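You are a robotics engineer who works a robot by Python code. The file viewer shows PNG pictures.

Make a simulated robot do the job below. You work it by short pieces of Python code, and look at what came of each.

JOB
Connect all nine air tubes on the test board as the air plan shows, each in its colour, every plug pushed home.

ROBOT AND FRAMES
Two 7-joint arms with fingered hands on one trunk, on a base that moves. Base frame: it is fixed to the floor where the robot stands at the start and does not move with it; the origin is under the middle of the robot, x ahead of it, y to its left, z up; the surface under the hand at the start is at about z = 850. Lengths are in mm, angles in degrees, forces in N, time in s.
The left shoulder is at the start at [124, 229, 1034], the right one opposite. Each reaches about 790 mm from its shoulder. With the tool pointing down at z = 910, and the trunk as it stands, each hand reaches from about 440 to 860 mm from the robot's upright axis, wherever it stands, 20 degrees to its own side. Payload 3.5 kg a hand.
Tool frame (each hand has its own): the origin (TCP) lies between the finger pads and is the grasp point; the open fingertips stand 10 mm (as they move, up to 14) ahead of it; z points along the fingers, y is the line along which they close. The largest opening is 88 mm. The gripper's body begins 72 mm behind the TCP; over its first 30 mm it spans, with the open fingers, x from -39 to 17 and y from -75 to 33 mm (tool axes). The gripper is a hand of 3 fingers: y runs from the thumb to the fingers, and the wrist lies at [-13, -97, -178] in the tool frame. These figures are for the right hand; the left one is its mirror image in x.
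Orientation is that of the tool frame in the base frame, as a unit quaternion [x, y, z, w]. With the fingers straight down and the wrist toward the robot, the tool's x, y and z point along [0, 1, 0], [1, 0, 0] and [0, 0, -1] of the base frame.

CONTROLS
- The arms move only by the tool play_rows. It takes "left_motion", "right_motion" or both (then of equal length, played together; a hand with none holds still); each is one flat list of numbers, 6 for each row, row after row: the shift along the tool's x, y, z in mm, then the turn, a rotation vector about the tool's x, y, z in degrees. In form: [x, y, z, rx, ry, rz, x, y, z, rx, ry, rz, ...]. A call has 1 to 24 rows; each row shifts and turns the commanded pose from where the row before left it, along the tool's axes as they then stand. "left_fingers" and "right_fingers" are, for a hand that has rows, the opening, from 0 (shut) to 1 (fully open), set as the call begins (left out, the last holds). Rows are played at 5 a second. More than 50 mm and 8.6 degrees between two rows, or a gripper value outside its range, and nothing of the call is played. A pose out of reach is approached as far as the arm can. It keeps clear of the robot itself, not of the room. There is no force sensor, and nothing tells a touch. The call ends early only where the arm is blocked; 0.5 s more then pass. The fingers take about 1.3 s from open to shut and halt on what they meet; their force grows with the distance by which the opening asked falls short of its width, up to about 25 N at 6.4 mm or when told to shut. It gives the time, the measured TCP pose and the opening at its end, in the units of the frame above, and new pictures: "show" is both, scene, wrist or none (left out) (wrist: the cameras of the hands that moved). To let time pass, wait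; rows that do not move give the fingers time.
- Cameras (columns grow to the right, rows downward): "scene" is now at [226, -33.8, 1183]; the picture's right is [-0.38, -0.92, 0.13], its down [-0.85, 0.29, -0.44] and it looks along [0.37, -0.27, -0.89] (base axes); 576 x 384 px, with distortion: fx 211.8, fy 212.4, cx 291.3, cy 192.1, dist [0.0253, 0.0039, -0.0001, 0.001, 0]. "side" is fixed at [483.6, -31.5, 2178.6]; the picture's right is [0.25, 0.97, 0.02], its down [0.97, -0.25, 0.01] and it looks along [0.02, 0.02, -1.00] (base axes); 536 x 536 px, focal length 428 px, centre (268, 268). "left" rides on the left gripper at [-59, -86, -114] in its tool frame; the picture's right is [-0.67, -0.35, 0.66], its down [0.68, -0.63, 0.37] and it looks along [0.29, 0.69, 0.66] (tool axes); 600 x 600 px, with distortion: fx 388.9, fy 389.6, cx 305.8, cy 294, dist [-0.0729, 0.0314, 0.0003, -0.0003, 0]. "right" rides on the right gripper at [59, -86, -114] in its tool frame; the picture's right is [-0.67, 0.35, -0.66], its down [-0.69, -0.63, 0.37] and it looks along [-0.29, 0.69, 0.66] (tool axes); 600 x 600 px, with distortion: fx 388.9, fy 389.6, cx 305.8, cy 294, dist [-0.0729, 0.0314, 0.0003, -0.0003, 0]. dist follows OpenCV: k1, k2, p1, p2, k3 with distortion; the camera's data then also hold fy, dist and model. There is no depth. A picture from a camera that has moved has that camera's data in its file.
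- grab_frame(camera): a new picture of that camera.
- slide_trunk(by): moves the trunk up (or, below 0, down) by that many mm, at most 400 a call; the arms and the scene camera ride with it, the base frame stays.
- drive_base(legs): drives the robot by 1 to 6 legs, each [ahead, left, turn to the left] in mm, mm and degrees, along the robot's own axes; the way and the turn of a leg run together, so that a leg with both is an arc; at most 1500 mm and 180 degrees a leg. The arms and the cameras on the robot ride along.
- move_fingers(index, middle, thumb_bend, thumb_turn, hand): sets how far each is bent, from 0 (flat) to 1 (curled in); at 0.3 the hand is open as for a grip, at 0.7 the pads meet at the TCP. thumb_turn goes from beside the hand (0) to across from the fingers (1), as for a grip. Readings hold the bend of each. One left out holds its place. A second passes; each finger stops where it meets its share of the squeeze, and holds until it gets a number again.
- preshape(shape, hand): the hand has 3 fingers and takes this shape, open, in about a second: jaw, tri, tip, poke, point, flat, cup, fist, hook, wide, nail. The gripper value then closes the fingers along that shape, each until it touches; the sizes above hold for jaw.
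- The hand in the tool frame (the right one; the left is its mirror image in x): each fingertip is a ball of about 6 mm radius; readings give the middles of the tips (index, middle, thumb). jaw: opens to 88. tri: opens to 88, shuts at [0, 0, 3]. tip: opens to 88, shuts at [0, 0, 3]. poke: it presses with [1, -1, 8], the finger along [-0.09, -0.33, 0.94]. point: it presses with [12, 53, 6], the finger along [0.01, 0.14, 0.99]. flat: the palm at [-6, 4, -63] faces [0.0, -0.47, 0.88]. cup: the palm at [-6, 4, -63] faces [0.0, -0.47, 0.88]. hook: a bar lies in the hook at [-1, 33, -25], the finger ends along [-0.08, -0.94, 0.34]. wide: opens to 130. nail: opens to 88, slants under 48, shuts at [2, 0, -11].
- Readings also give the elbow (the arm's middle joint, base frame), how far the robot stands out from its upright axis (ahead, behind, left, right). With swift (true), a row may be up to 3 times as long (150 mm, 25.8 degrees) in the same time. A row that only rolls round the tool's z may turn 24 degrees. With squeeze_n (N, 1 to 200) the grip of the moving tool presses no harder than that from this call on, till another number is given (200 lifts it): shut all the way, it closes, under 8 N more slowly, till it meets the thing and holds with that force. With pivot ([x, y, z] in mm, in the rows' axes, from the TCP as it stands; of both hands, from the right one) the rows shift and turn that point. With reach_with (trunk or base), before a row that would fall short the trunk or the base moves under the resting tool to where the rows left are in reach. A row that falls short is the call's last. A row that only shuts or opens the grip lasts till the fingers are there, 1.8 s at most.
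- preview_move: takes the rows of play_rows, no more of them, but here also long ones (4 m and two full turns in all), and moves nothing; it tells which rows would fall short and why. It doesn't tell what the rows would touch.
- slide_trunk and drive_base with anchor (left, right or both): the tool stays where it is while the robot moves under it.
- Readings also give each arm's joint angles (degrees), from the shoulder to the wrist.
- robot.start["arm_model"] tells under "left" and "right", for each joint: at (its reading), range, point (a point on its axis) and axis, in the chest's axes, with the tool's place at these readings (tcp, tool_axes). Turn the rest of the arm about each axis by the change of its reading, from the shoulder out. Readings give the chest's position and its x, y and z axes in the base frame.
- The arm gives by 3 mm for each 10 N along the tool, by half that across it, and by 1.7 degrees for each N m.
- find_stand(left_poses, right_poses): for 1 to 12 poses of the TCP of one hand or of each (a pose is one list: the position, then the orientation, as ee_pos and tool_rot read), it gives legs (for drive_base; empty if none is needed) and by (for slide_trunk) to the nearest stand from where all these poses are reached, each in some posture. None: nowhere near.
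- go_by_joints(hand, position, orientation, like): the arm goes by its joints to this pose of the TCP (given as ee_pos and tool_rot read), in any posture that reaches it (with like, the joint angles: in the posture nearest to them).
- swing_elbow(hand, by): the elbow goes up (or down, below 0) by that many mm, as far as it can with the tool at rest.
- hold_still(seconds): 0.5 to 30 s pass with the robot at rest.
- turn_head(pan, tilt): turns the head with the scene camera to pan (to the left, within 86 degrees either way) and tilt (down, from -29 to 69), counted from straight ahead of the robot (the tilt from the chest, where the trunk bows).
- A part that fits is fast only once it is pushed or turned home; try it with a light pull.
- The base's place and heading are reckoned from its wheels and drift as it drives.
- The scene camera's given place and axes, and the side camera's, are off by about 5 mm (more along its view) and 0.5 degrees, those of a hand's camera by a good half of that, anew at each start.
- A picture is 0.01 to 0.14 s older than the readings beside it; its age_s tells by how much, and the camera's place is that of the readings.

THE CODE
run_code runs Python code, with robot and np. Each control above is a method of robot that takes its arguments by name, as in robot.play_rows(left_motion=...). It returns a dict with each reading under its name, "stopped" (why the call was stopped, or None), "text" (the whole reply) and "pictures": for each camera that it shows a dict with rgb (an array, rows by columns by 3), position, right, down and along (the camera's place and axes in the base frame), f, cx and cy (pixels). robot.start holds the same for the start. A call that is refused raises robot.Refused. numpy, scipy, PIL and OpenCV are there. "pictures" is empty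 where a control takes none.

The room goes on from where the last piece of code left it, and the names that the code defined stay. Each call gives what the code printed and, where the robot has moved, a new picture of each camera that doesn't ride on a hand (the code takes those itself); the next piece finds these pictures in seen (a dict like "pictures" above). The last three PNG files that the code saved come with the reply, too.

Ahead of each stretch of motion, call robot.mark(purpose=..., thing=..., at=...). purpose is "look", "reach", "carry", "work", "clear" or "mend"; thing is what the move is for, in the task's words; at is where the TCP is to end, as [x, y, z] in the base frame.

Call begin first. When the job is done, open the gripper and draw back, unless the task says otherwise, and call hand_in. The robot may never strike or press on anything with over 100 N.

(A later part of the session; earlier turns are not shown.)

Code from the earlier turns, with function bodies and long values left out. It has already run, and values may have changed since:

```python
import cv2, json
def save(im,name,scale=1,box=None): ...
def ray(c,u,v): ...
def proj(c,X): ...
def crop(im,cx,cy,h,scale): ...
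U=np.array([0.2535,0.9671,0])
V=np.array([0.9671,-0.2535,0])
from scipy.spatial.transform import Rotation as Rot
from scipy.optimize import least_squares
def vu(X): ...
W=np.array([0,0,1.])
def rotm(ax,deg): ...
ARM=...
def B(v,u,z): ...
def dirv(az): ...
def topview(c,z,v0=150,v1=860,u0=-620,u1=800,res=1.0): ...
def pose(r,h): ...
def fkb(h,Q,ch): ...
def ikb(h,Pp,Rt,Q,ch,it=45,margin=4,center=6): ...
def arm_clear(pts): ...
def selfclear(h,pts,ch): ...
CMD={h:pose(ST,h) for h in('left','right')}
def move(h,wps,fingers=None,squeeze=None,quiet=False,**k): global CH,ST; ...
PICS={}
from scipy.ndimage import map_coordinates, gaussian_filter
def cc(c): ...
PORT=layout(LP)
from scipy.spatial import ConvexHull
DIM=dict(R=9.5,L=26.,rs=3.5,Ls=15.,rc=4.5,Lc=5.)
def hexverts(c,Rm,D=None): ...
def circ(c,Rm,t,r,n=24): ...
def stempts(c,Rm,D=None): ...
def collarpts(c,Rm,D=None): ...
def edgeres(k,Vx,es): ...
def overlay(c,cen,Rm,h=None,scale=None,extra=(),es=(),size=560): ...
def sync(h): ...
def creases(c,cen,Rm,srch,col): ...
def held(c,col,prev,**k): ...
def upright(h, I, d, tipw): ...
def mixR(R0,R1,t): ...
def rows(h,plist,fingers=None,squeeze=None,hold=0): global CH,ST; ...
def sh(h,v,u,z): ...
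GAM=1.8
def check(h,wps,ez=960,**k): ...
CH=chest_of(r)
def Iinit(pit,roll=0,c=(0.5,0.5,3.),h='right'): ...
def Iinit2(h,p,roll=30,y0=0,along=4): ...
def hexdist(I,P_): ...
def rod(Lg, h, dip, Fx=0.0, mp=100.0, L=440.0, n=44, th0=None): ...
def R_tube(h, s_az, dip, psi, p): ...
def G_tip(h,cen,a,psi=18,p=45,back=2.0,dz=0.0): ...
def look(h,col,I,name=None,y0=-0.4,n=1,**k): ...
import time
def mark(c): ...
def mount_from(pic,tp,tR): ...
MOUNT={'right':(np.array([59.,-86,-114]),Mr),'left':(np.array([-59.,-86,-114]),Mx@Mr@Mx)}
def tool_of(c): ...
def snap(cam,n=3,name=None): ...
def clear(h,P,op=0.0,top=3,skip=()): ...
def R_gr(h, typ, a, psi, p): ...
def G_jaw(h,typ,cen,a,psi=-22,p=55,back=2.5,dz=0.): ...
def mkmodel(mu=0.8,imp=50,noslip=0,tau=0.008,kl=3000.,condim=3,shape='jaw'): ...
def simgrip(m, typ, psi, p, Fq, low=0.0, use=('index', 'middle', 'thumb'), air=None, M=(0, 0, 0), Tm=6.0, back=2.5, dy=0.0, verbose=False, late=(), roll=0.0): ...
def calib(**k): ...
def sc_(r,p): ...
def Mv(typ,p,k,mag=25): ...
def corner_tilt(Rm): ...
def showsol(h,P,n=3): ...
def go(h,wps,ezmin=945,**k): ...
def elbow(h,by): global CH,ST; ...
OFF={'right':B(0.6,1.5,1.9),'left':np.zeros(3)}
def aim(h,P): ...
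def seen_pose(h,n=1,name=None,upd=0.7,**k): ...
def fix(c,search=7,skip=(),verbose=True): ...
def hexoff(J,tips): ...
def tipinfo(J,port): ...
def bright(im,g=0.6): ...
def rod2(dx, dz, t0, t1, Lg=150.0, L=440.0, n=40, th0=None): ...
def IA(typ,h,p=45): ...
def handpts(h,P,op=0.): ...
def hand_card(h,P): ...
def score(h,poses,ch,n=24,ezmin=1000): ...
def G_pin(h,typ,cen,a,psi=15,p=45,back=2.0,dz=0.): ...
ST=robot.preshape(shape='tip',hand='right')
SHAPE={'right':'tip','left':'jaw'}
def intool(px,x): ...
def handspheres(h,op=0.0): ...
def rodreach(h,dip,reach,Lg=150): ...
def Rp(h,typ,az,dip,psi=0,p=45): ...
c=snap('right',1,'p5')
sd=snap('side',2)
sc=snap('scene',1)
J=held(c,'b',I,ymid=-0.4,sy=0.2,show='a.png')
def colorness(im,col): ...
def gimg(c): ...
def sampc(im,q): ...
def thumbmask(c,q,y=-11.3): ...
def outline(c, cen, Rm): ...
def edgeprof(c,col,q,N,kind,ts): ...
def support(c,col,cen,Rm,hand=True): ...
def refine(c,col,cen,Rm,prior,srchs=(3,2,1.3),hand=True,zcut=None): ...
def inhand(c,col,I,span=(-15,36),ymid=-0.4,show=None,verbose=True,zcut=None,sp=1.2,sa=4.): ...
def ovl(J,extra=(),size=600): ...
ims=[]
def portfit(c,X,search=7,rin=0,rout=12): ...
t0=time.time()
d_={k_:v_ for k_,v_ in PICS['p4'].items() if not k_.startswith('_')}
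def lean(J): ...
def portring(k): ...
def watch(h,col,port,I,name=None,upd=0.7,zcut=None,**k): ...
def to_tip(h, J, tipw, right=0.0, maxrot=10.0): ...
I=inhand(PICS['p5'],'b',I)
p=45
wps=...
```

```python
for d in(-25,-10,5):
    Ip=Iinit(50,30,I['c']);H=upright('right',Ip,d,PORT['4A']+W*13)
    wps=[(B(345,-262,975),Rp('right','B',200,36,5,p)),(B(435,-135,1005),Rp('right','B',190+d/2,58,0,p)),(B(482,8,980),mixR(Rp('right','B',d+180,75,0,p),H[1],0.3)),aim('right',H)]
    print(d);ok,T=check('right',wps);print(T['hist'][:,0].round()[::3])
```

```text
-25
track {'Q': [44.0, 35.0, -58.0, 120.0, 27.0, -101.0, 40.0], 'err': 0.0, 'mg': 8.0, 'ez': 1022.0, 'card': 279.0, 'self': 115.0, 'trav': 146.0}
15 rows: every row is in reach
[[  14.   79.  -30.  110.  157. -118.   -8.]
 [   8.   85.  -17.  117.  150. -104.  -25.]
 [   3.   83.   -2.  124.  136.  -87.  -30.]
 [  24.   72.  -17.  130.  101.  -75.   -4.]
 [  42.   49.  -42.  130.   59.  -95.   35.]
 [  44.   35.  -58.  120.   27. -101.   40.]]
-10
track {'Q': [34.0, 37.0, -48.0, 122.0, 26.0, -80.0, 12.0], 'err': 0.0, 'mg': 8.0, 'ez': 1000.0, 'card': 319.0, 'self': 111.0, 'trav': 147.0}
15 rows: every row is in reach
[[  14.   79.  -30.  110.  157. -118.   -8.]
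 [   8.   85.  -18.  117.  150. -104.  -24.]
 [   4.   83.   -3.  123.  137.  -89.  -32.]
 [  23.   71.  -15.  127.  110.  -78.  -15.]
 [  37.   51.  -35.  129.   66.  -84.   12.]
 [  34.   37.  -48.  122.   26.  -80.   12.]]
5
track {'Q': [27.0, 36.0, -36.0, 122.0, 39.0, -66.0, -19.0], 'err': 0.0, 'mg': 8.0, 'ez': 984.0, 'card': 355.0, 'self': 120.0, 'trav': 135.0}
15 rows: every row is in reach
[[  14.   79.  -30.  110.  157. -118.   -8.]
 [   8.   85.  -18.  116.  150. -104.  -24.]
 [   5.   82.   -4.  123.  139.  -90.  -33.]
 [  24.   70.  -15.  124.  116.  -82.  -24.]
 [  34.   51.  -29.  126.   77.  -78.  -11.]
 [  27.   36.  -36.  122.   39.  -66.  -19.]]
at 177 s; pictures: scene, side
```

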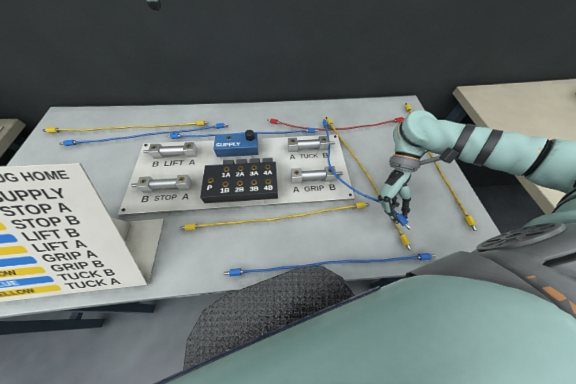

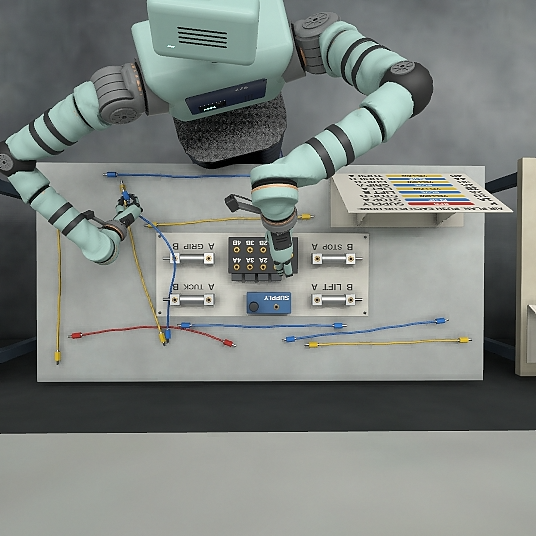

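```python
d=-25;H=upright('right',Ip,d,PORT['4A']+W*13)
wps=[(B(345,-262,975),Rp('right','B',200,36,5,p)),(B(435,-135,1005),Rp('right','B',190+d/2,58,0,p)),(B(482,8,980),mixR(Rp('right','B',d+180,75,0,p),H[1],0.3)),aim('right',H)]
robot.mark(purpose='carry',thing='blue tube, plug to port 4A',at=(H[0]-W*27).tolist())
go('right',wps,dp=40,dr=8)
J1=watch('right','b','4A',I,'q1');Js=[J1]
try:
    assert J1['sup']>0.7 and np.abs(lean(J1)).max()<25
    P=to_tip('right',J1,PORT['4A']+W*1.5,right=0.7,maxrot=7);move('right',[P],dp=12)
    J2=watch('right','b','4A',J1,'q2',span=(-6,15));Js.append(J2)
except Exception as e: print('halt',repr(e))
save(np.hstack([ovl(J,portring('4A')) for J in Js]),'a.png');save(Js[-1]['pic'],'c.png',1.3)
```

```text
right vu [487.8  30.8 942.5] meas-cmd(vu) [-1.6  0.8  2.2] rot [ 0.2 -0.1 -0. ] w 6.3 q [  39   31  -53  120   25 -102   34] elbow [ 314.1 -279.6  999.9] t 180.9 stopped: None
true [489.5  30.3 943.1] true-cmd [0.1 0.3 2.9]
in hand: pitch 63.5 yaw -1.9 along 3.7 out -2.4 tip [28.5 -1.6 14.1] support 0.77 med 0.31 (36, 7, 45) tilt 13.5
  tip-port [-7.9  2.1 15.7] lean [-13.    3.6] | if on the face [28.9  9.2  0. ] nfix 9 w 6.3
right vu [493.5  29.  928.7] meas-cmd(vu) [-0.2  0.   1.9] rot [0.1 0.  0.3] w 7.6 q [ 38  32 -58 118  14 -98  35] elbow [ 307.4 -284.9  997.7] t 183.6 stopped: None
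true [494.2  29.4 929.3] true-cmd [0.6 0.4 2.5]
in hand: pitch 73.3 yaw -3.4 along 3.3 out -2.4 tip [29.6 -2.3  9.1] support 0.72 med 0.50 (38, 4, 43) tilt 16.7
  tip-port [-4.3  1.8  3. ] lean [-15.9   4.9] | if on the face [5.7 3.7 0. ] nfix 3 w 7.6
at 184 s; pictures: scene, side, a.png, c.png
```

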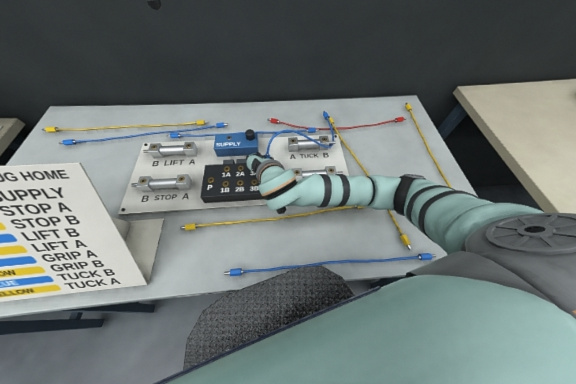

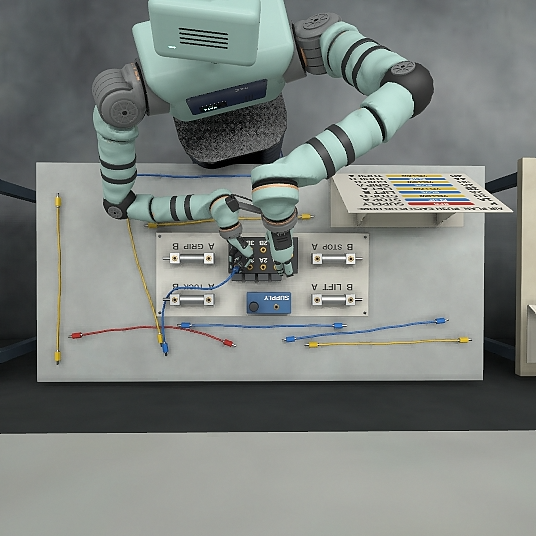

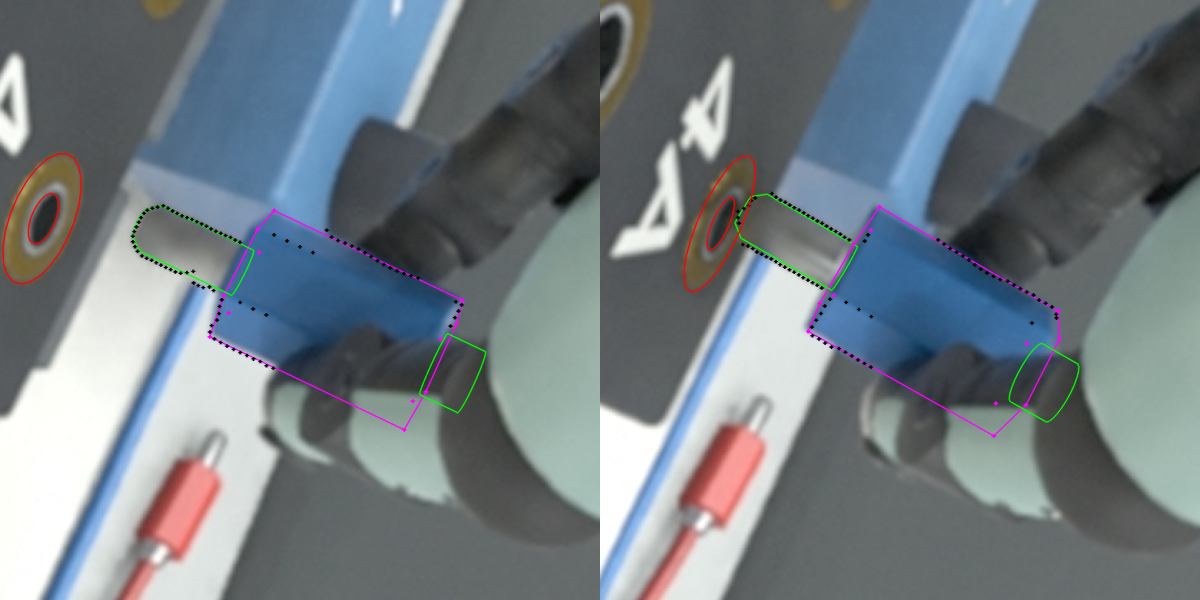

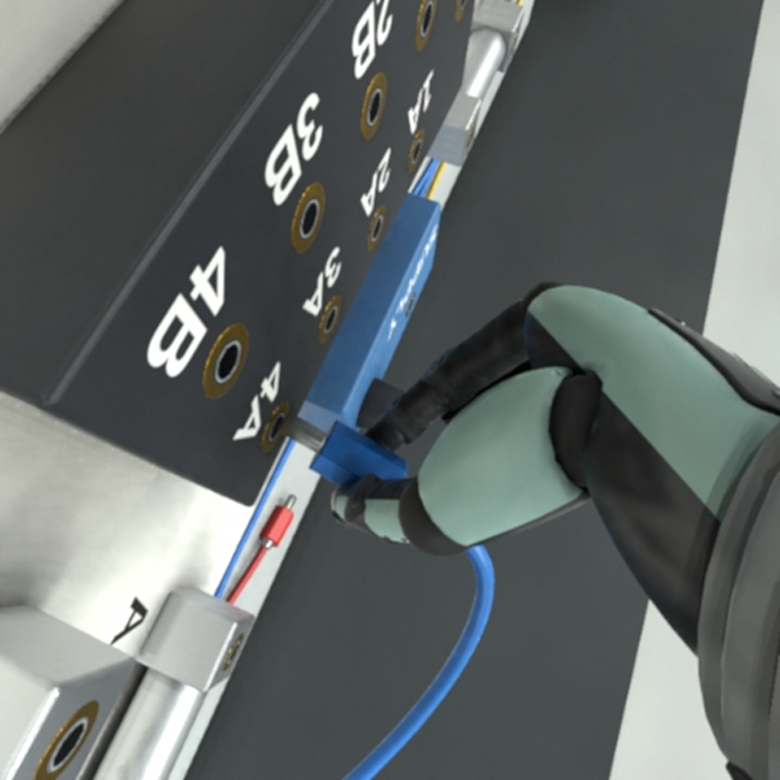

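```python
def crept(J,deg,h='right'):
    mx=1 if h=='right' else -1;piv=np.array([0.4*mx,-0.4,2.8]);Q=rotm([0,1,0],deg*np.sign(J['a'][0]));tp,tR=J['true'];K=dict(J)
    K['c']=piv+Q@(J['c']-piv);K['R']=Q@J['R'];K['a']=K['R'][:,2];K['tip']=piv+Q@(J['tip']-piv);K['tw']=tp+tR@K['tip'];K['Rw']=tR@K['R'];K['cw']=tp+tR@K['c'];return K
J3=watch('right','b','4A',J2,'q3',span=(0,21));Js=[J3]
try:
    assert J3['sup']>0.6 and np.abs(lean(J3)).max()<42
    K=crept(J3,min(4.,0.3*(J3['p']-J2['p'])))
    rows('right',[to_tip('right',K,PORT['4A']+W*2.5),to_tip('right',K,PORT['4A']-W*2.5)])
    J4=watch('right','b','4A',K,'q4',span=(-9,9),upd=0,zcut=PORT['4A'][2]+1);Js.append(J4)
except Exception as e: print('halt',repr(e))
save(np.hstack([ovl(J,portring('4A')) for J in Js]),'a.png');save(bright(cv2.resize(crop(Js[-1]['pic'],225,338,35,10),(700,700))),'c.png')
```

```text
true [494.3  29.4 929.3] true-cmd [0.6 0.5 2.6]
in hand: pitch 92.5 yaw -10.2 along 3.1 out -2.5 tip [29.5 -5.7 -1. ] support 0.72 med 0.36 (40, 0, 38) tilt 36.7
  tip-port [-13.3   2.2   8.6] lean [-36.1   5.7] | if on the face [17.9  8.5  0. ] nfix 3 w 7.6
right vu [509.5  26.2 917.3] meas-cmd(vu) [ 1.2 -0.   3. ] rot [-0.   0.1  0.2] w 7.6 q [ 39  33 -59 114  12 -93  35] elbow [ 311.2 -291.3 1002.4] t 188.9 stopped: None
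true [508.6  26.7 917.5] true-cmd [0.3 0.5 3.2]
in hand: pitch 104.0 yaw -10.8 along 2.5 out -0.3 tip [27.9 -6.2 -4.4] support 0.67 med 0.16 (25, 6, 17) tilt 47.8
  tip-port [-1.  -0.2 -0.1] lean [-46.5   8.7] | if on the face [-1.3 -0.3  0. ] nfix 2 w 7.6
at 190 s; pictures: scene, side, a.png, c.png
```

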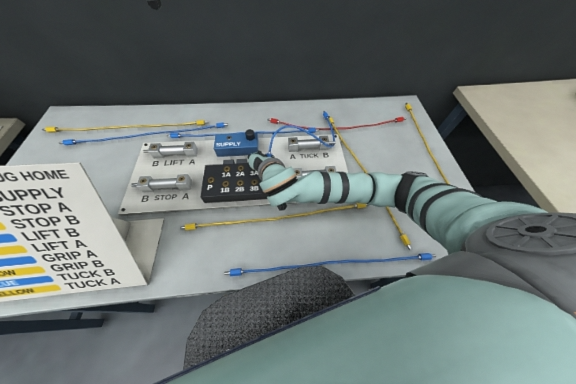

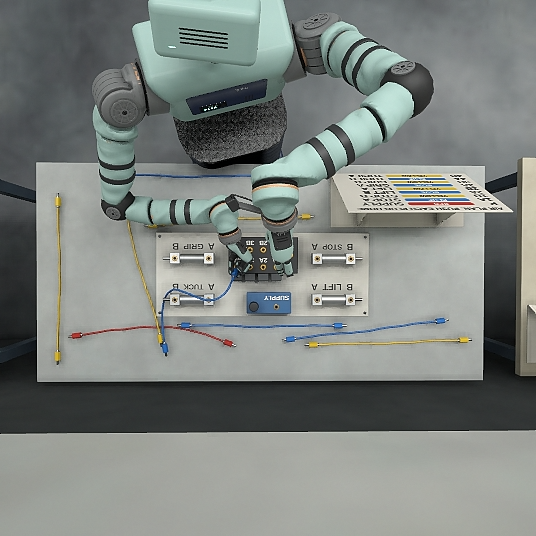

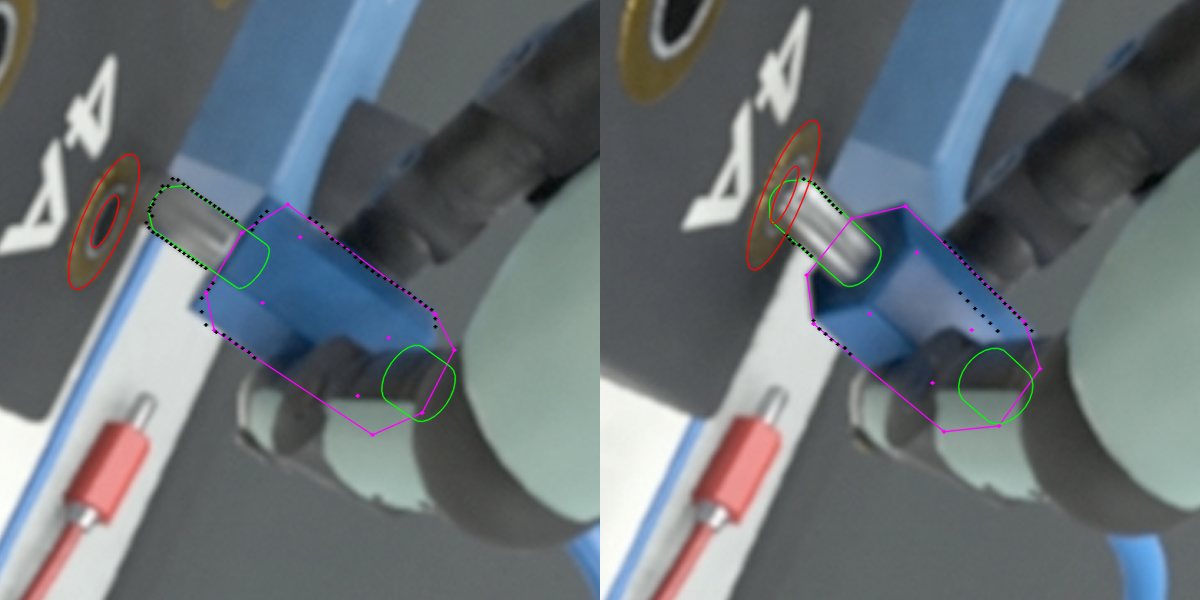

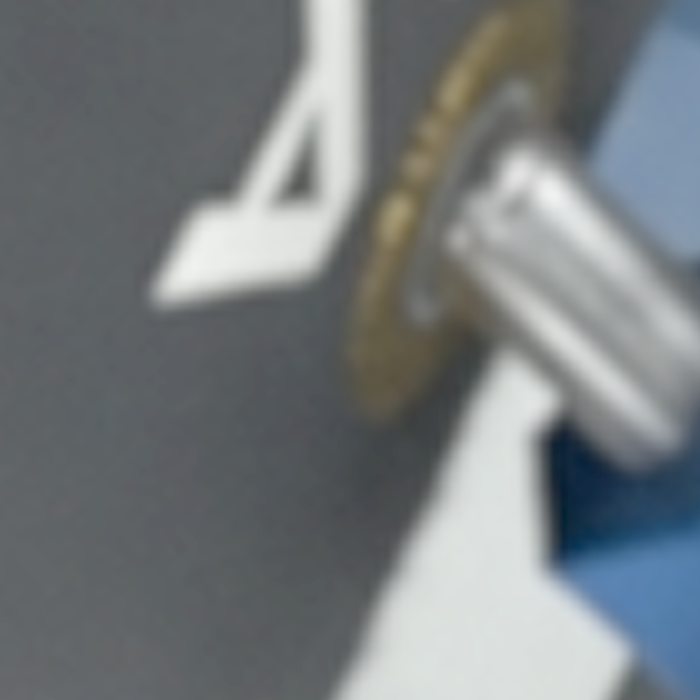

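```python
def pinchpt(h,P): return P[0]+P[1]@np.array([0.4*(1 if h=='right' else -1),-0.4,2.8])
def lever(h,J,steps,port,bias=0.):
    # move the pinch on an arc about the tip; steps: (lean left in deg, tip depth)
    tp,tR=J['true'];yax=tR[:,1];pv=pinchpt(h,(tp,tR));r0=pv-J['tw'];a_=J['Rw'][:,2];out=[]
    ap=a_-yax*(a_@yax);dn=-W+yax*yax[2];an=np.degrees(np.arctan2(np.cross(ap,dn)@yax,ap@dn));hd=a_-W*a_[2];hd/=np.linalg.norm(hd)
    for ln,dep in steps:
        r=rotm(yax,an-np.sign(an)*ln)@r0;out.append((PORT[port]-W*dep+hd*bias+r-(pv-tp)-OFF[h],CMD[h][1]))
    return out,an
OFF['right']=B(0.5,0.5,2.5)
J5=watch('right','b','4A',J4,'q5',span=(-6,12),upd=0,zcut=PORT['4A'][2]+1);Js=[J5]
try:
    assert np.linalg.norm((J5['tw']-PORT['4A'])[:2])<3.5
    Ps,an=lever('right',J5,[(38,2.5),(29,2.8),(20,3)],'4A',0.5);print(an)
    rows('right',Ps)
    J6=watch('right','b','4A',crept(J5,-(abs(an)-20)),'q6',span=(-12,24),upd=0,zcut=PORT['4A'][2]+1);Js.append(J6)
except Exception as e: print('halt',repr(e))
save(np.hstack([ovl(J,portring('4A')) for J in Js]),'a.png');save(np.hstack([bright(cv2.resize(crop(J['pic'],225,338,35,10),(700,700))) for J in Js]),'c.png')
```

```text
true [508.6  26.3 917.1] true-cmd [0.2 0.2 2.8]
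in hand: pitch 104.2 yaw -10.5 along 3.0 out -0.1 tip [28.5 -5.9 -4.4] support 0.71 med 0.13 (27, 6, 15) tilt 48.0
  tip-port [-1.2 -0.1 -0.9] lean [-46.6   8.9] | if on the face [-4.7 -0.9  0. ] nfix 2 w 7.6
-47.371759219770894
right vu [498.9  30.4 923.5] meas-cmd(vu) [ 0.5 -0.4  3.3] rot [ 0.1 -0.   0.3] w 7.2 q [ 39  31 -59 116  13 -96  34] elbow [ 310.9 -283.   997.1] t 196.9 stopped: None
true [499.4  30.4 923.5] true-cmd [ 1.  -0.3  3.3]
in hand: pitch 87.4 yaw -13.2 along 1.8 out -0.8 tip [28.  -6.9  3.2] support 0.61 med 0.23 (27, 0, 28) tilt 32.5
  tip-port [-4.8  0.2  1.7] lean [-32.5   1.1] | if on the face [1.3 1.3 0. ] nfix 3 w 7.2
at 197 s; pictures: scene, side, a.png, c.png
```

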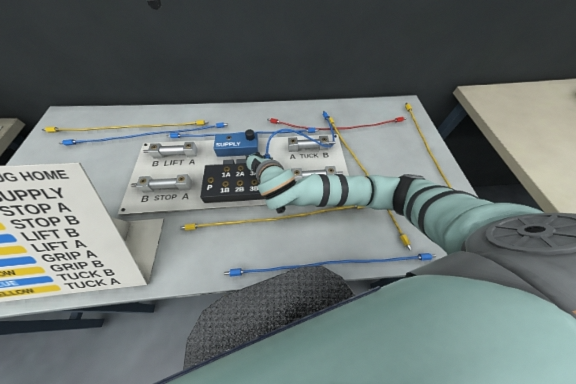

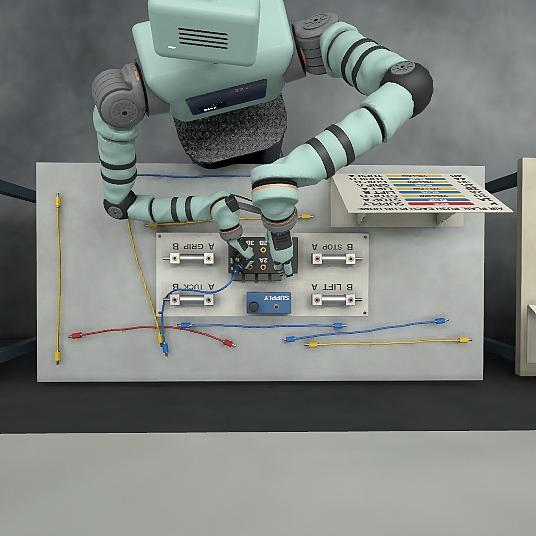

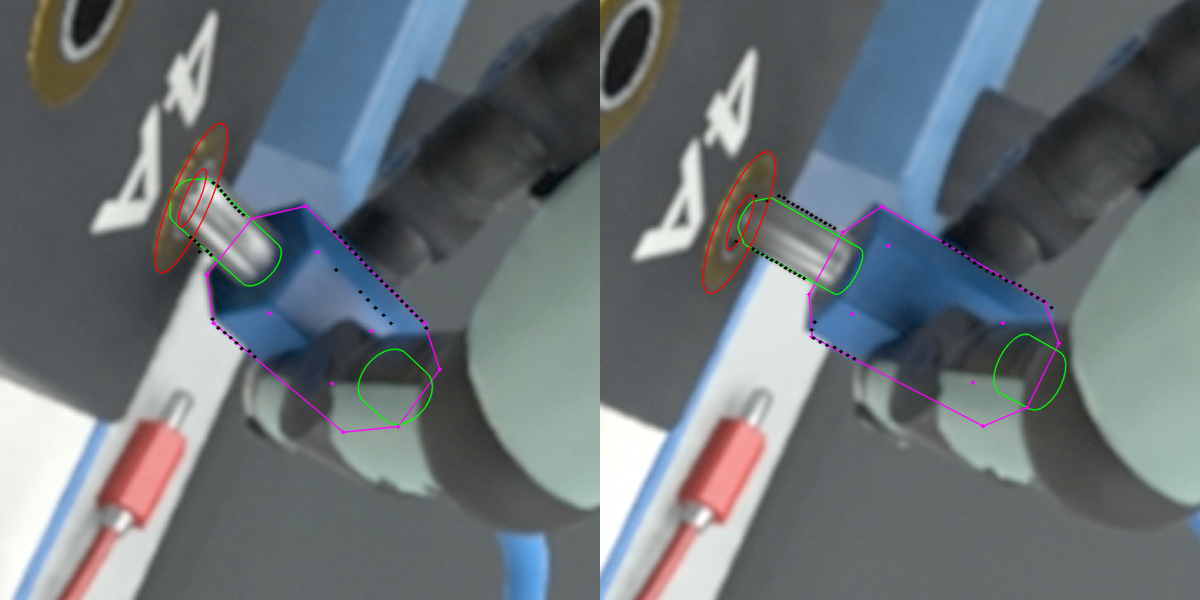

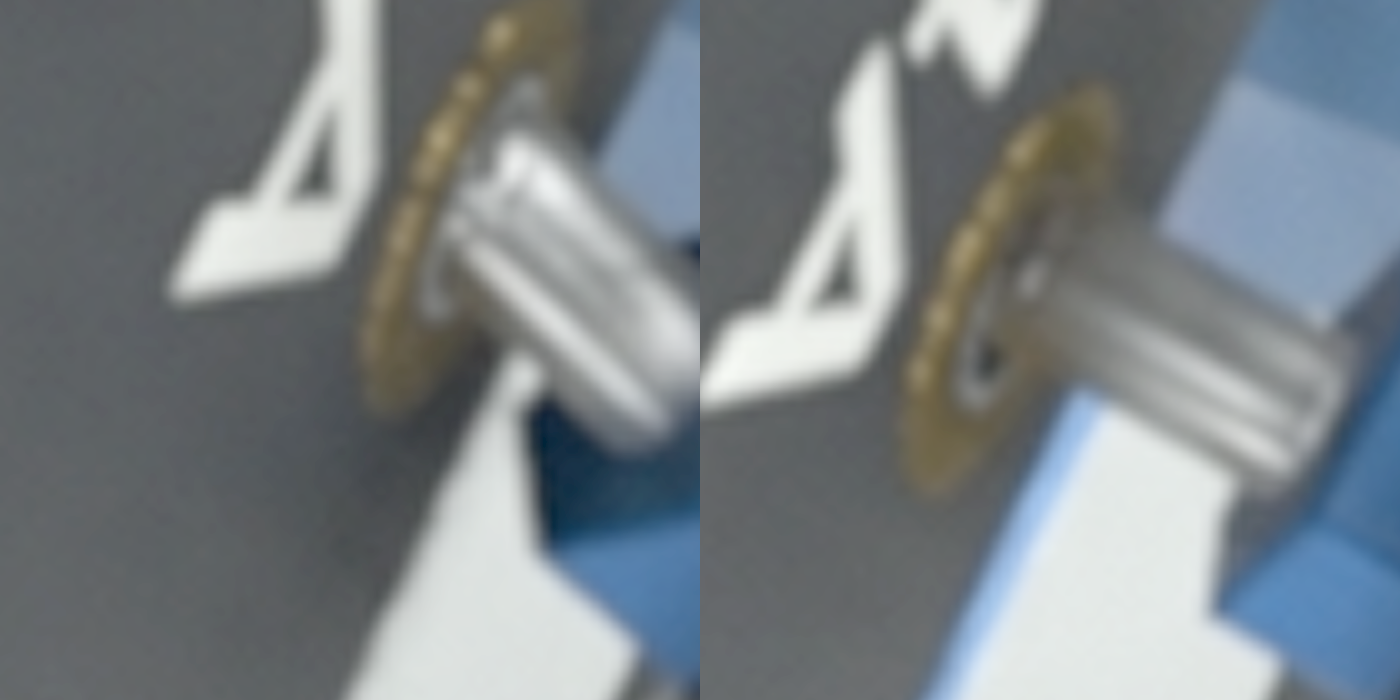

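```python
J7=watch('right','b','4A',J6,'q7',span=(-6,24),upd=0,zcut=PORT['4A'][2]+1);Js=[J7]
def lever2(h,J,steps,pivot):
    tp,tR=J['true'];yax=tR[:,1];pv=pinchpt(h,(tp,tR));r0=pv-J['tw'];a_=J['Rw'][:,2];out=[]
    ap=a_-yax*(a_@yax);dn=-W+yax*yax[2];an=np.degrees(np.arctan2(np.cross(ap,dn)@yax,ap@dn))
    for ln,dep in steps:
        r=rotm(yax,0 if ln is None else an-np.sign(an)*ln)@r0;out.append((pivot-W*dep+r-(pv-tp)-OFF[h],CMD[h][1]))
    return out,an
try:
    assert J7['sup']>0.55 and (J7['tw']-PORT['4A'])[2]<3.5
    pv_=J7['tw'].copy();pv_[2]=PORT['4A'][2];l0=np.abs(lean(J7)).max()
    Ps,an=lever2('right',J7,[(None,2.0)]+[(x,2.8) for x in np.linspace(l0,0,8)[1:]],pv_);print(an)
    rows('right',Ps)
    J8=watch('right','b','4A',crept(J7,-abs(an)),'q8',span=(-9,27),upd=0,zcut=PORT['4A'][2]+1);Js.append(J8)
except Exception as e: print('halt',repr(e))
save(np.hstack([ovl(J,portring('4A')) for J in Js]),'a.png');save(np.hstack([bright(cv2.resize(crop(J['pic'],225,338,35,10),(700,700))) for J in Js]),'c.png')
```

```text
true [499.4  30.5 923.5] true-cmd [ 1.  -0.3  3.3]
in hand: pitch 92.9 yaw -15.3 along 2.2 out -1.0 tip [28.  -8.1  0.4] support 0.61 med 0.52 (24, 0, 35) tilt 38.2
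  tip-port [-7.3  0.2  3.2] lean [-38.2   0.9] | if on the face [4.4 2.3 0. ] nfix 3 w 7.2
-36.006075285304114
right vu [484.9  38.1 924.4] meas-cmd(vu) [0.6 1.4 3.5] rot [ 0.1 -0.   0.3] w 5.8 q [ 38  30 -59 117  12 -99  36] elbow [ 302.7 -278.5  988.6] t 199.4 stopped: None
true [484.3  36.5 924.5] true-cmd [-0.  -0.2  3.6]
in hand: pitch 73.2 yaw -16.3 along 0.2 out -0.1 tip [25.  -8.1 10.1] support 0.35 med 0.36 (8, 0, 22) tilt 22.0
  tip-port [-13.6   2.2   1.4] lean [-20.8  -6.9] | if on the face [-8.5  2.9  0. ] nfix 3 w 5.8
at 200 s; pictures: scene, side, a.png, c.png
```

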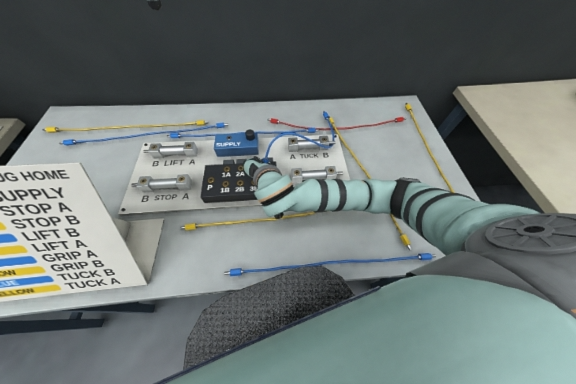

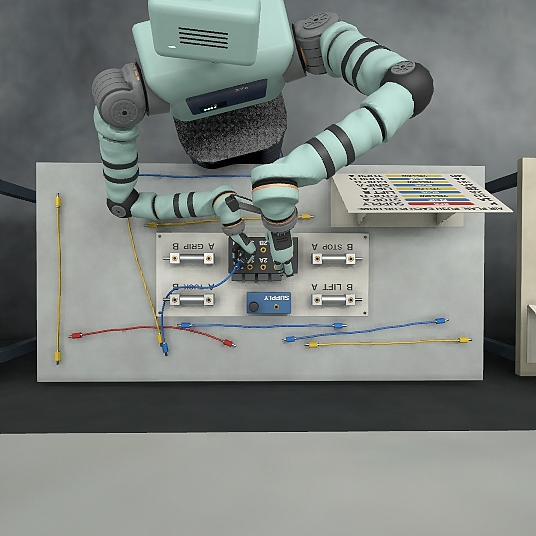

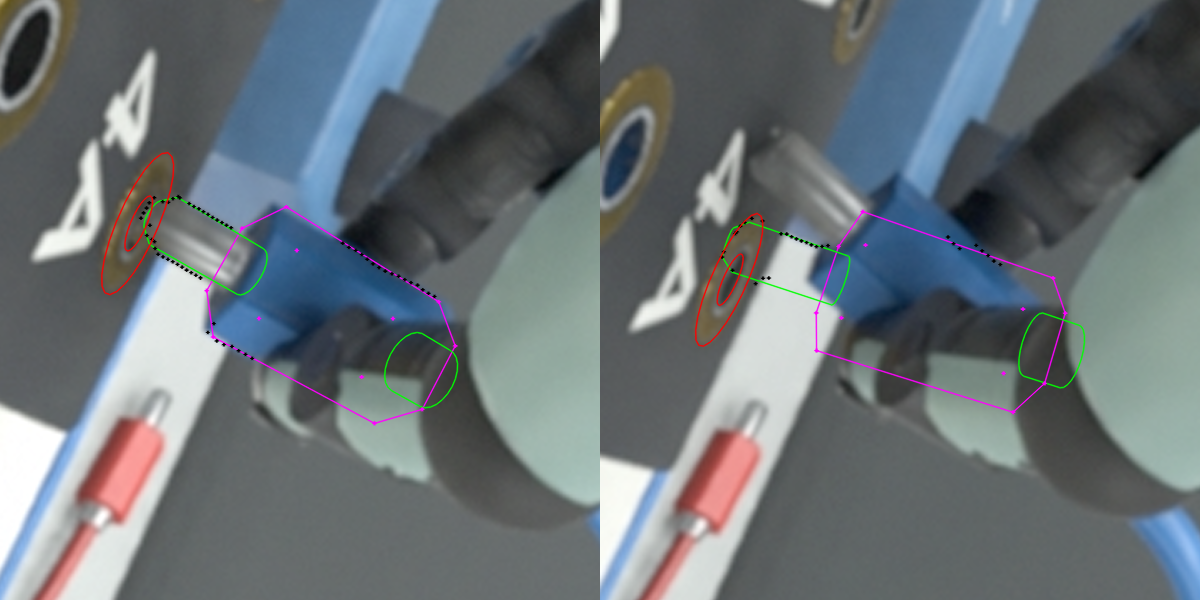

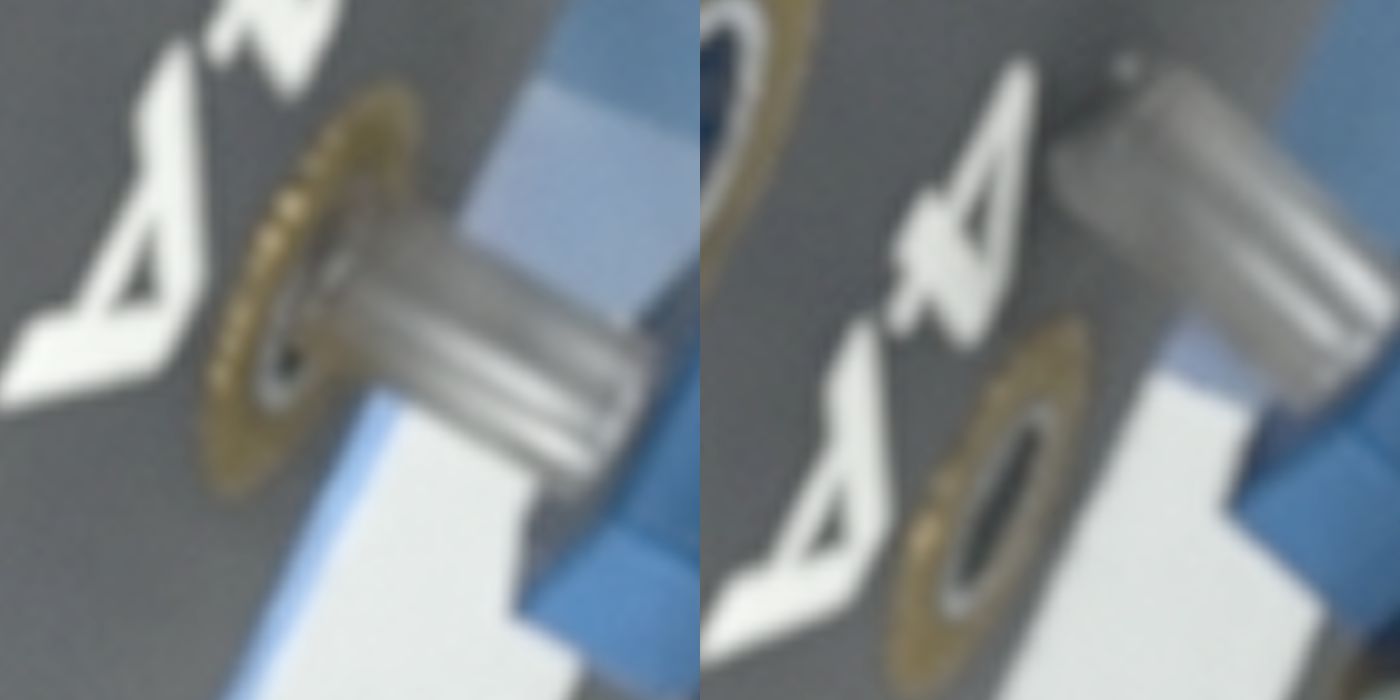

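```python
def inhand(c,col,I,span=(-15,36),ymid=-0.4,show=None,verbose=True,zcut=None,sp=1.0,sa=4.,yaw0=-3.5,syaw=1.5,tipat=None):
    tp,tR=c['tool'];mx=1 if c['cam']=='right' else -1;piv=np.array([0.4*mx,ymid,2.8]);sg=np.sign(I['a'][0]);best=[];LT=DIM['L']/2+DIM['Ls']
    for dp_ in np.arange(span[0],span[1]+.1,3.):
        Q=rotm([0,1,0],dp_*sg);c0=piv+Q@(I['c']-piv);R0=Q@I['R']
        best.append((support(c,col,tp+tR@c0,tR@R0),dp_,c0,R0))
    best.sort(key=lambda b:-b[0]);cands=[best[0]]+[b for b in best[1:] if abs(b[1]-best[0][1])>7][:1];res=[]
    for _,dp_,c0,R0 in cands:
        loc0=R0.T@(piv-c0)
        def prior(c2,R2):
            ct=tR.T@(c2-tp);Rt=tR.T@R2;at=Rt[:,2];pin=ct+at*((piv-ct)@at);rv=np.degrees(Rot.from_matrix(R0.T@Rt).as_rotvec())
            o=np.r_[(pin[1]-ymid)/0.35*0.6,(Rt.T@(piv-ct)-loc0)/sp*0.6,rv/[15,15,sa]*0.6,(np.degrees(np.arcsin(at[1]))-yaw0)/syaw]
            return o if tipat is None else np.r_[o,(c2+LT*R2[:,2]-tipat[0])/tipat[1]]
        cen,Rm,es,med,n=refine(c,col,tp+tR@c0,tR@R0,prior,srchs=(4,2.5,1.5),zcut=zcut);res.append((support(c,col,cen,Rm),cen,Rm,es,med,n))
        if res[-1][0]>0.68: break
    sup,cen,Rm,es,med,n=max(res,key=lambda r:r[0]);ct=tR.T@(cen-tp);at=tR.T@Rm[:,2]
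    J=dict(c=ct,R=tR.T@Rm,a=at,tip=ct+LT*at,cw=cen,Rw=Rm,tw=cen+LT*Rm[:,2],sup=sup,pic=c,p=np.degrees(np.arctan2(abs(at[0]),at[2])),es=es,true=c['tool'])
    nrm=np.array([-sg*at[2],0,abs(at[0])])
    if verbose: print('in hand: pitch %.1f yaw %.1f along %.1f out %.1f tip'%(J['p'],np.degrees(np.arcsin(at[1])),(ct-piv)@at,(ct-piv)@nrm),J['tip'].round(1),'support %.2f med %.2f'%(sup,med),n,'tilt %.1f'%np.degrees(np.arccos(-Rm[2,2])))
    if show: save(ovl(J),show)
    return J
I0=I
J9=watch('right','b','4A',I0,'q9',span=(30,78),upd=0);ims=[ovl(J9,portring('4A'))]
for nm in('q5','q7'):
    Jx=inhand(PICS[nm],'b',I0,span=(21,66));print(nm,vu(Jx['tw']-PORT['4A']),lean(Jx));ims.append(ovl(Jx,portring('4A')))
save(np.hstack(ims),'a.png')
```

```text
true [484.2  36.5 924.5] true-cmd [-0.  -0.2  3.6]
in hand: pitch 92.2 yaw -3.5 along 3.0 out -1.4 tip [29.8 -2.3  0.3] support 0.66 med 0.26 (29, 1, 32) tilt 35.5
  tip-port [-21.1  12.    2.9] lean [-32.8  12. ] | if on the face [-10.6  14.3   0. ] nfix 3 w 5.8
in hand: pitch 95.0 yaw -3.9 along 3.0 out -0.6 tip [29.7 -2.9 -0.3] support 0.68 med 0.30 (28, 6, 30) tilt 38.2
q5 [ 2.6  1.5 -4.1] [-35.41045726  12.42774511]
in hand: pitch 75.1 yaw -3.6 along 3.7 out -1.3 tip [29.9 -2.6  9.2] support 0.55 med 0.29 (25, 2, 41) tilt 18.4
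q7 [ 0.8  2.6 -3.1] [-17.51587097   5.39006508]
at 200 s; pictures: a.png
```

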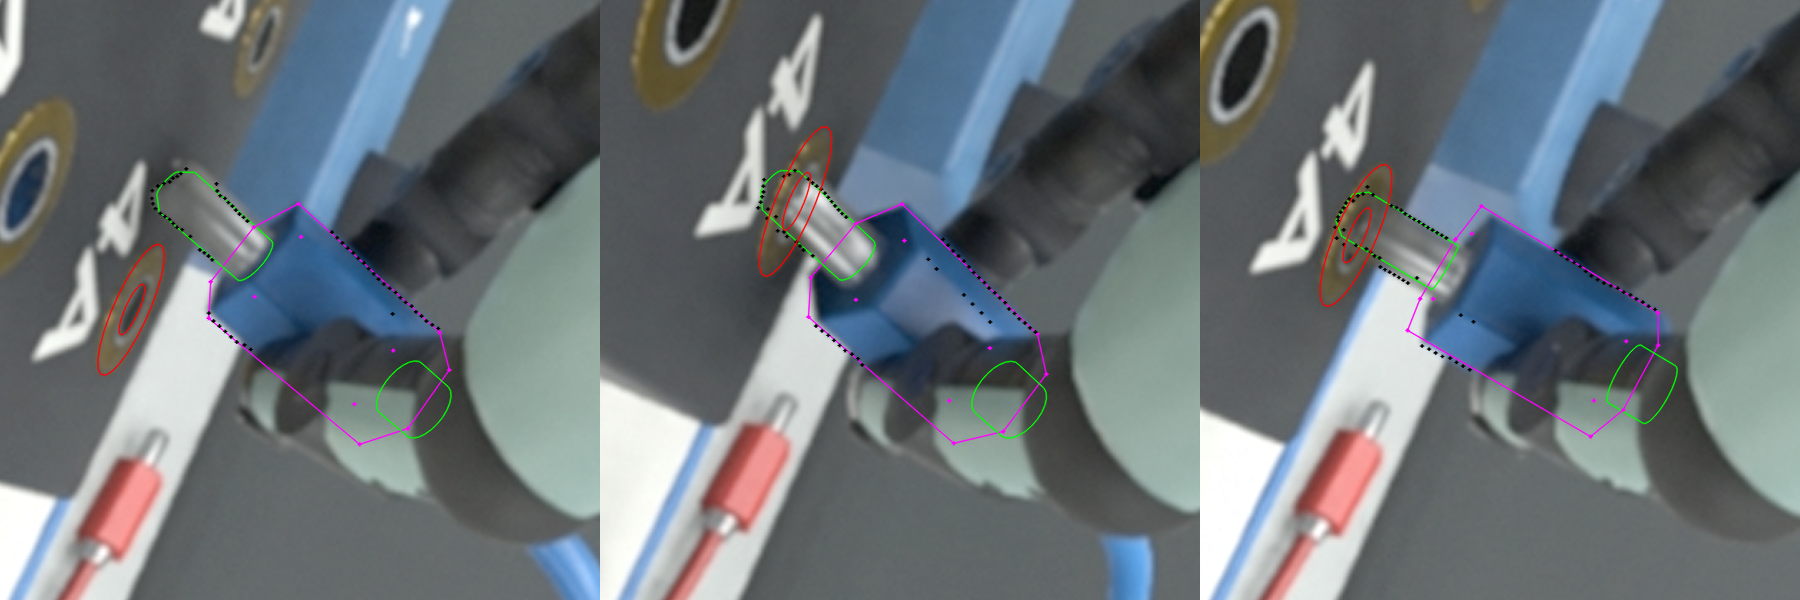

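```python
def square(h,J,tipw):
    # bring the tip to tipw, rolling the hand so that the plug, once levered about the pinch, stands plumb
    tp,tR=J['true'];yax=tR[:,1];ya=np.degrees(np.arcsin(J['a'][1]));now=np.degrees(np.arcsin(-yax[2]))
    ax=np.cross(yax,-W);ax/=np.linalg.norm(ax);Q=rotm(ax,ya-now);p_=tipw+Q@(tp-J['tw']);print('  roll by %.1f'%(ya-now))
    return p_-OFF[h],Q@CMD[h][1]
OFF['right']=B(0.4,0.1,2.7)
P=square('right',J9,PORT['4A']+W*4.5)
rows('right',[sh('right',1,0,3),P,(P[0]-W*3,P[1]),(P[0]-W*6.5,P[1])])
J10=watch('right','b','4A',J9,'q10',span=(-6,15),upd=0,zcut=PORT['4A'][2]+1)
save(np.hstack([ovl(J10,portring('4A'),700),bright(cv2.resize(crop(J10['pic'],225,338,35,10),(700,700)))]),'a.png')
```

```text
roll by -2.1
right vu [505.5  23.9 920.6] meas-cmd(vu) [1.  0.3 3.6] rot [ 0.2 -0.4 -0.1] w 7.3 q [ 38  34 -59 116  10 -92  36] elbow [ 308.8 -295.3 1001.2] t 201.0 stopped: None
true [505.8  23.5 921.7] true-cmd [ 1.3 -0.1  4.8]
in hand: pitch 95.1 yaw -3.2 along 3.4 out -1.6 tip [30.  -1.9 -1.4] support 0.68 med 0.22 (28, 3, 27) tilt 37.9
  tip-port [-0.2  0.6  0.7] lean [-34.1  14.5] | if on the face [2.7 1.3 0. ] nfix 2 w 7.3
at 201 s; pictures: scene, side, a.png
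```

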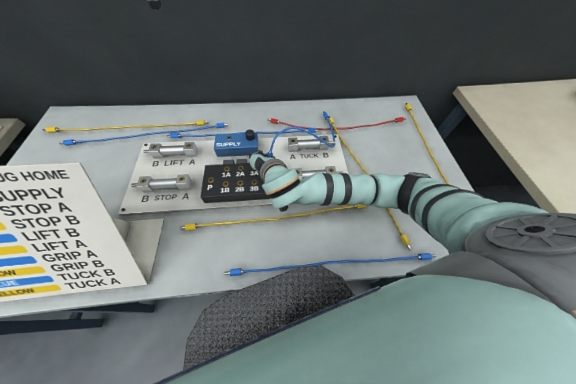

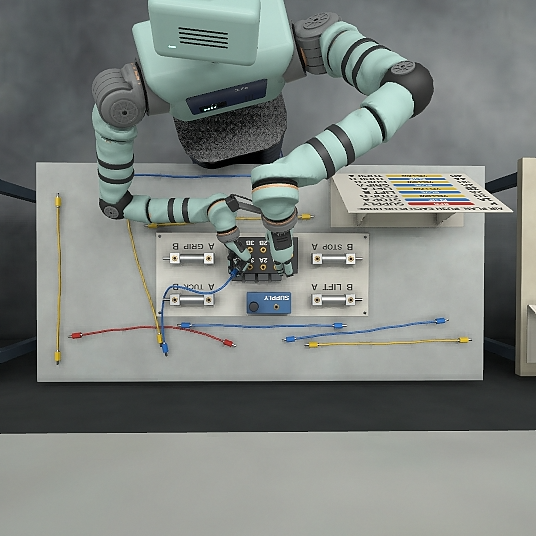

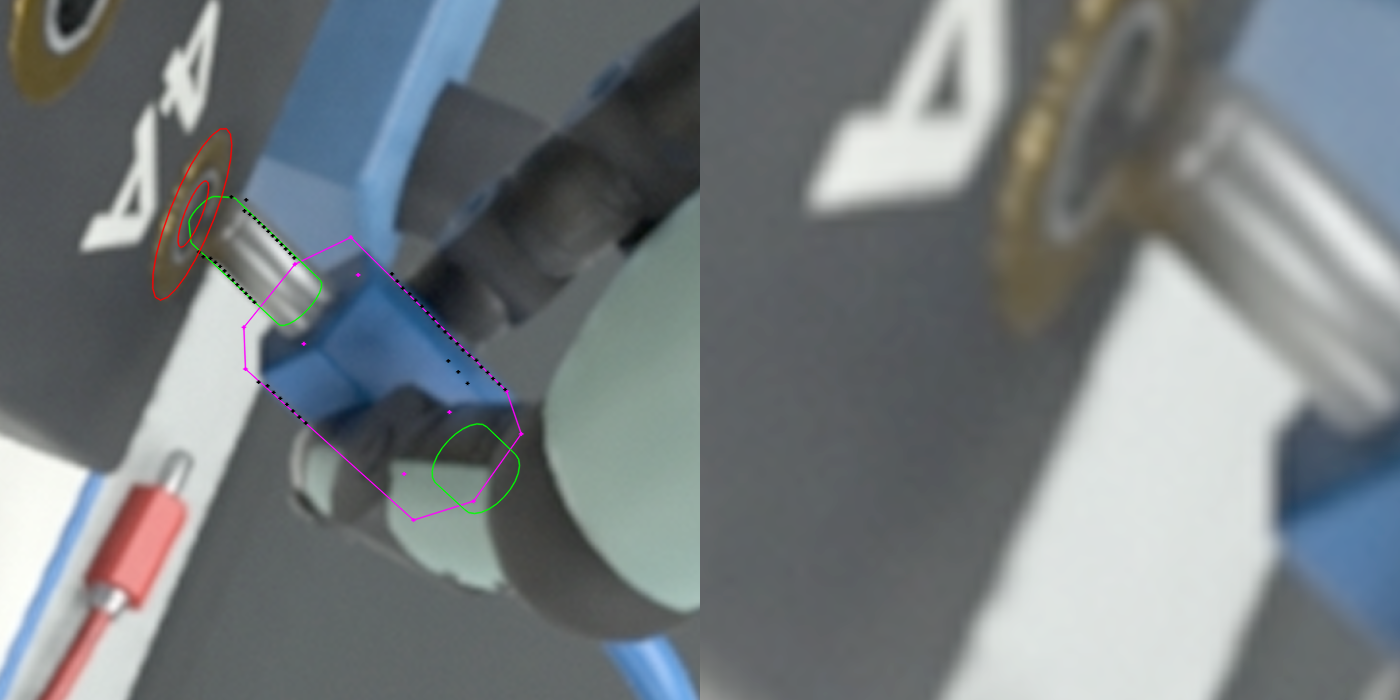

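```python
def armspheres(h,q,ch,P=None,op=0.):
    t,R,pts,_=fkb(h,np.atleast_2d(np.array(q,float)),ch);pts=pts[0];tt=np.linspace(0,1,7)[:,None]
    X,r=handpts(h,P or (t[0],R[0]),op)
    return np.vstack([X,pts[1]*(1-tt)+pts[3]*tt,pts[3]*(1-tt)+pts[5]*tt]),np.r_[r,np.full(7,58.),np.full(7,52.)]
def gap(A,B_): return float((np.linalg.norm(A[0][:,None]-B_[0][None],axis=2)-A[1][:,None]-B_[1][None]).min())
def campose(h,T,az,el,dist,px,roll):
    pos=T+dist*(dirv(az)*np.cos(np.radians(el))+W*np.sin(np.radians(el)));f=(T-pos)/dist;r_=np.cross(f,W);r_/=np.linalg.norm(r_);Rc=np.stack([r_,np.cross(f,r_),f],1)@rotm([0,0,1],roll)
    dv=np.array([(px[0]-305.8)/389,(px[1]-294)/389,1.]);dv/=np.linalg.norm(dv);ax=np.cross(dv,[0,0,1.]);Rc=Rc@rotm(ax/max(np.linalg.norm(ax),1e-9),np.degrees(np.arcsin(np.linalg.norm(ax))))
    m,M=MOUNT[h];R=Rc@M.T;return pos-R@m,R
def blocked(o,T,S,margin=3):
    d=T-o;L=np.linalg.norm(d);d=d/L;t=np.clip((S[0]-o)@d,0,L);return bool((np.linalg.norm(S[0]-o-t[:,None]*d,axis=1)<S[1]+margin).any())
def find_obs(h,T,other,azs,els=(25,35),dists=(210,260),pxs=((300,230),(400,250),(200,200),(420,150)),rolls=range(-90,91,30),top=5,minclear=28):
    C=[]
    for az in azs:
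        for el in els:
            for dist in dists:
                o=T+dist*(dirv(az)*np.cos(np.radians(el))+W*np.sin(np.radians(el)))
                if any(blocked(o,T+W*2,S) for S in other[:1]): continue
                for px in pxs:
                    px=px if h=='left' else (611-px[0],px[1])
                    for roll in rolls:
                        P=campose(h,T,az,el,dist,px,roll)
                        if clear(h,P,0,1)[0][1]<minclear or hand_card(h,P)<25 or min(gap(handpts(h,P),S) for S in other)<35: continue
                        C.append((az,el,dist,px,roll,P))
    if not C: return []
    q0=np.array(ST[h+'_joint angles']);n=len(C);Q=np.tile(q0,(n,1));p0,R0=CMD[h];mg=np.full(n,999.);ez=mg*99;cd=mg.copy();er=mg*0;m=ARM[h]
    for t in np.linspace(0,1,13)[1:]:
        Pp=np.array([p0*(1-t)+c_[5][0]*t for c_ in C]);Rt=np.array([mixR(R0,c_[5][1],t) for c_ in C]);Q,e,pts=ikb(h,Pp,Rt,Q,CH,it=14,center=4)
        er=np.maximum(er,e);mg=np.minimum(mg,np.minimum(Q-m['rng'][:,0],m['rng'][:,1]-Q).min(1));ez=np.minimum(ez,pts[:,3,2]);cd=np.minimum(cd,arm_clear(pts))
    sc=selfclear(h,pts,CH);out=[]
    for i in np.where((er<2)&(ez>1000)&(cd>25)&(sc>10))[0]:
        g=min(gap(armspheres(h,Q[i],CH),S) for S in other)
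        if g>25: out.append((C[i][2]/4+np.degrees(Rot.from_matrix(R0.T@C[i][5][1]).magnitude())/4-min(mg[i],25)-min(cd[i],60)/3,C[i],Q[i].round(),round(mg[i]),round(cd[i]),round(g)))
    out.sort(key=lambda o:o[0]);print(len(C),len(out))
    for o in out[:top]: print(round(o[0]),o[1][:5],vu(o[1][5][0]),o[2:])
    return [o[1][5] for o in out[:top]]
sync('left');SHAPE['left']='jaw'
RA=armspheres('right',ST['right_joint angles'],CH,pose(ST,'right'),0.1)
t0=time.time();Ob=find_obs('left',PORT['4A'],[RA],azs=(70,85,100,115),els=(28,38,48));print(time.time()-t0)
```

```text
54 0
0.8413631916046143
at 201 s; pictures: none, as the robot has not moved
```

```python
for az in(40,55,70,85,100,115,130):
    print(az,[blocked(PORT['4A']+230*(dirv(az)*np.cos(np.radians(el))+W*np.sin(np.radians(el))),PORT['4A']+W*2,RA,1) for el in(20,28,36,44,52)])
Ob=find_obs('left',PORT['4A'],[RA],azs=(55,70,85,100,115,130),els=(22,30,38,46),dists=(230,280,330),pxs=((300,230),(400,250),(200,200),(420,150),(450,400),(480,300),(150,150)),rolls=range(-180,180,30))
```

```text
40 [False, False, False, True, True]
55 [False, False, False, False, True]
70 [False, False, False, False, True]
85 [False, False, False, False, True]
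100 [False, False, False, False, True]
115 [False, False, False, True, True]
130 [False, False, False, True, True]
1537 110
61 (130, 30, 280, (150, 150), 150) [ 480.7  176.1 1007.4] (array([  95.,   40., -105.,  119.,   38.,  -84.,   12.]), 24, 60, 46)
62 (130, 30, 280, (150, 150), 120) [470.4 199.  965.5] (array([ 86.,  44., -91., 113.,  60., -76.,   6.]), 29, 36, 51)
63 (130, 30, 280, (200, 200), 120) [464.6 176.7 963.3] (array([ 84.,  45., -89., 114.,  60., -68.,  -2.]), 27, 35, 45)
64 (130, 22, 280, (150, 150), 120) [465.1 205.3 945. ] (array([ 83.,  47., -95., 116.,  45., -69.,  14.]), 25, 29, 57)
65 (115, 38, 280, (420, 150), 120) [ 503.1  120.7 1042.8] (array([ 96.,  52., -97., 109.,  53., -16., -29.]), 25, 42, 55)
at 201 s; pictures: none, as the robot has not moved
```

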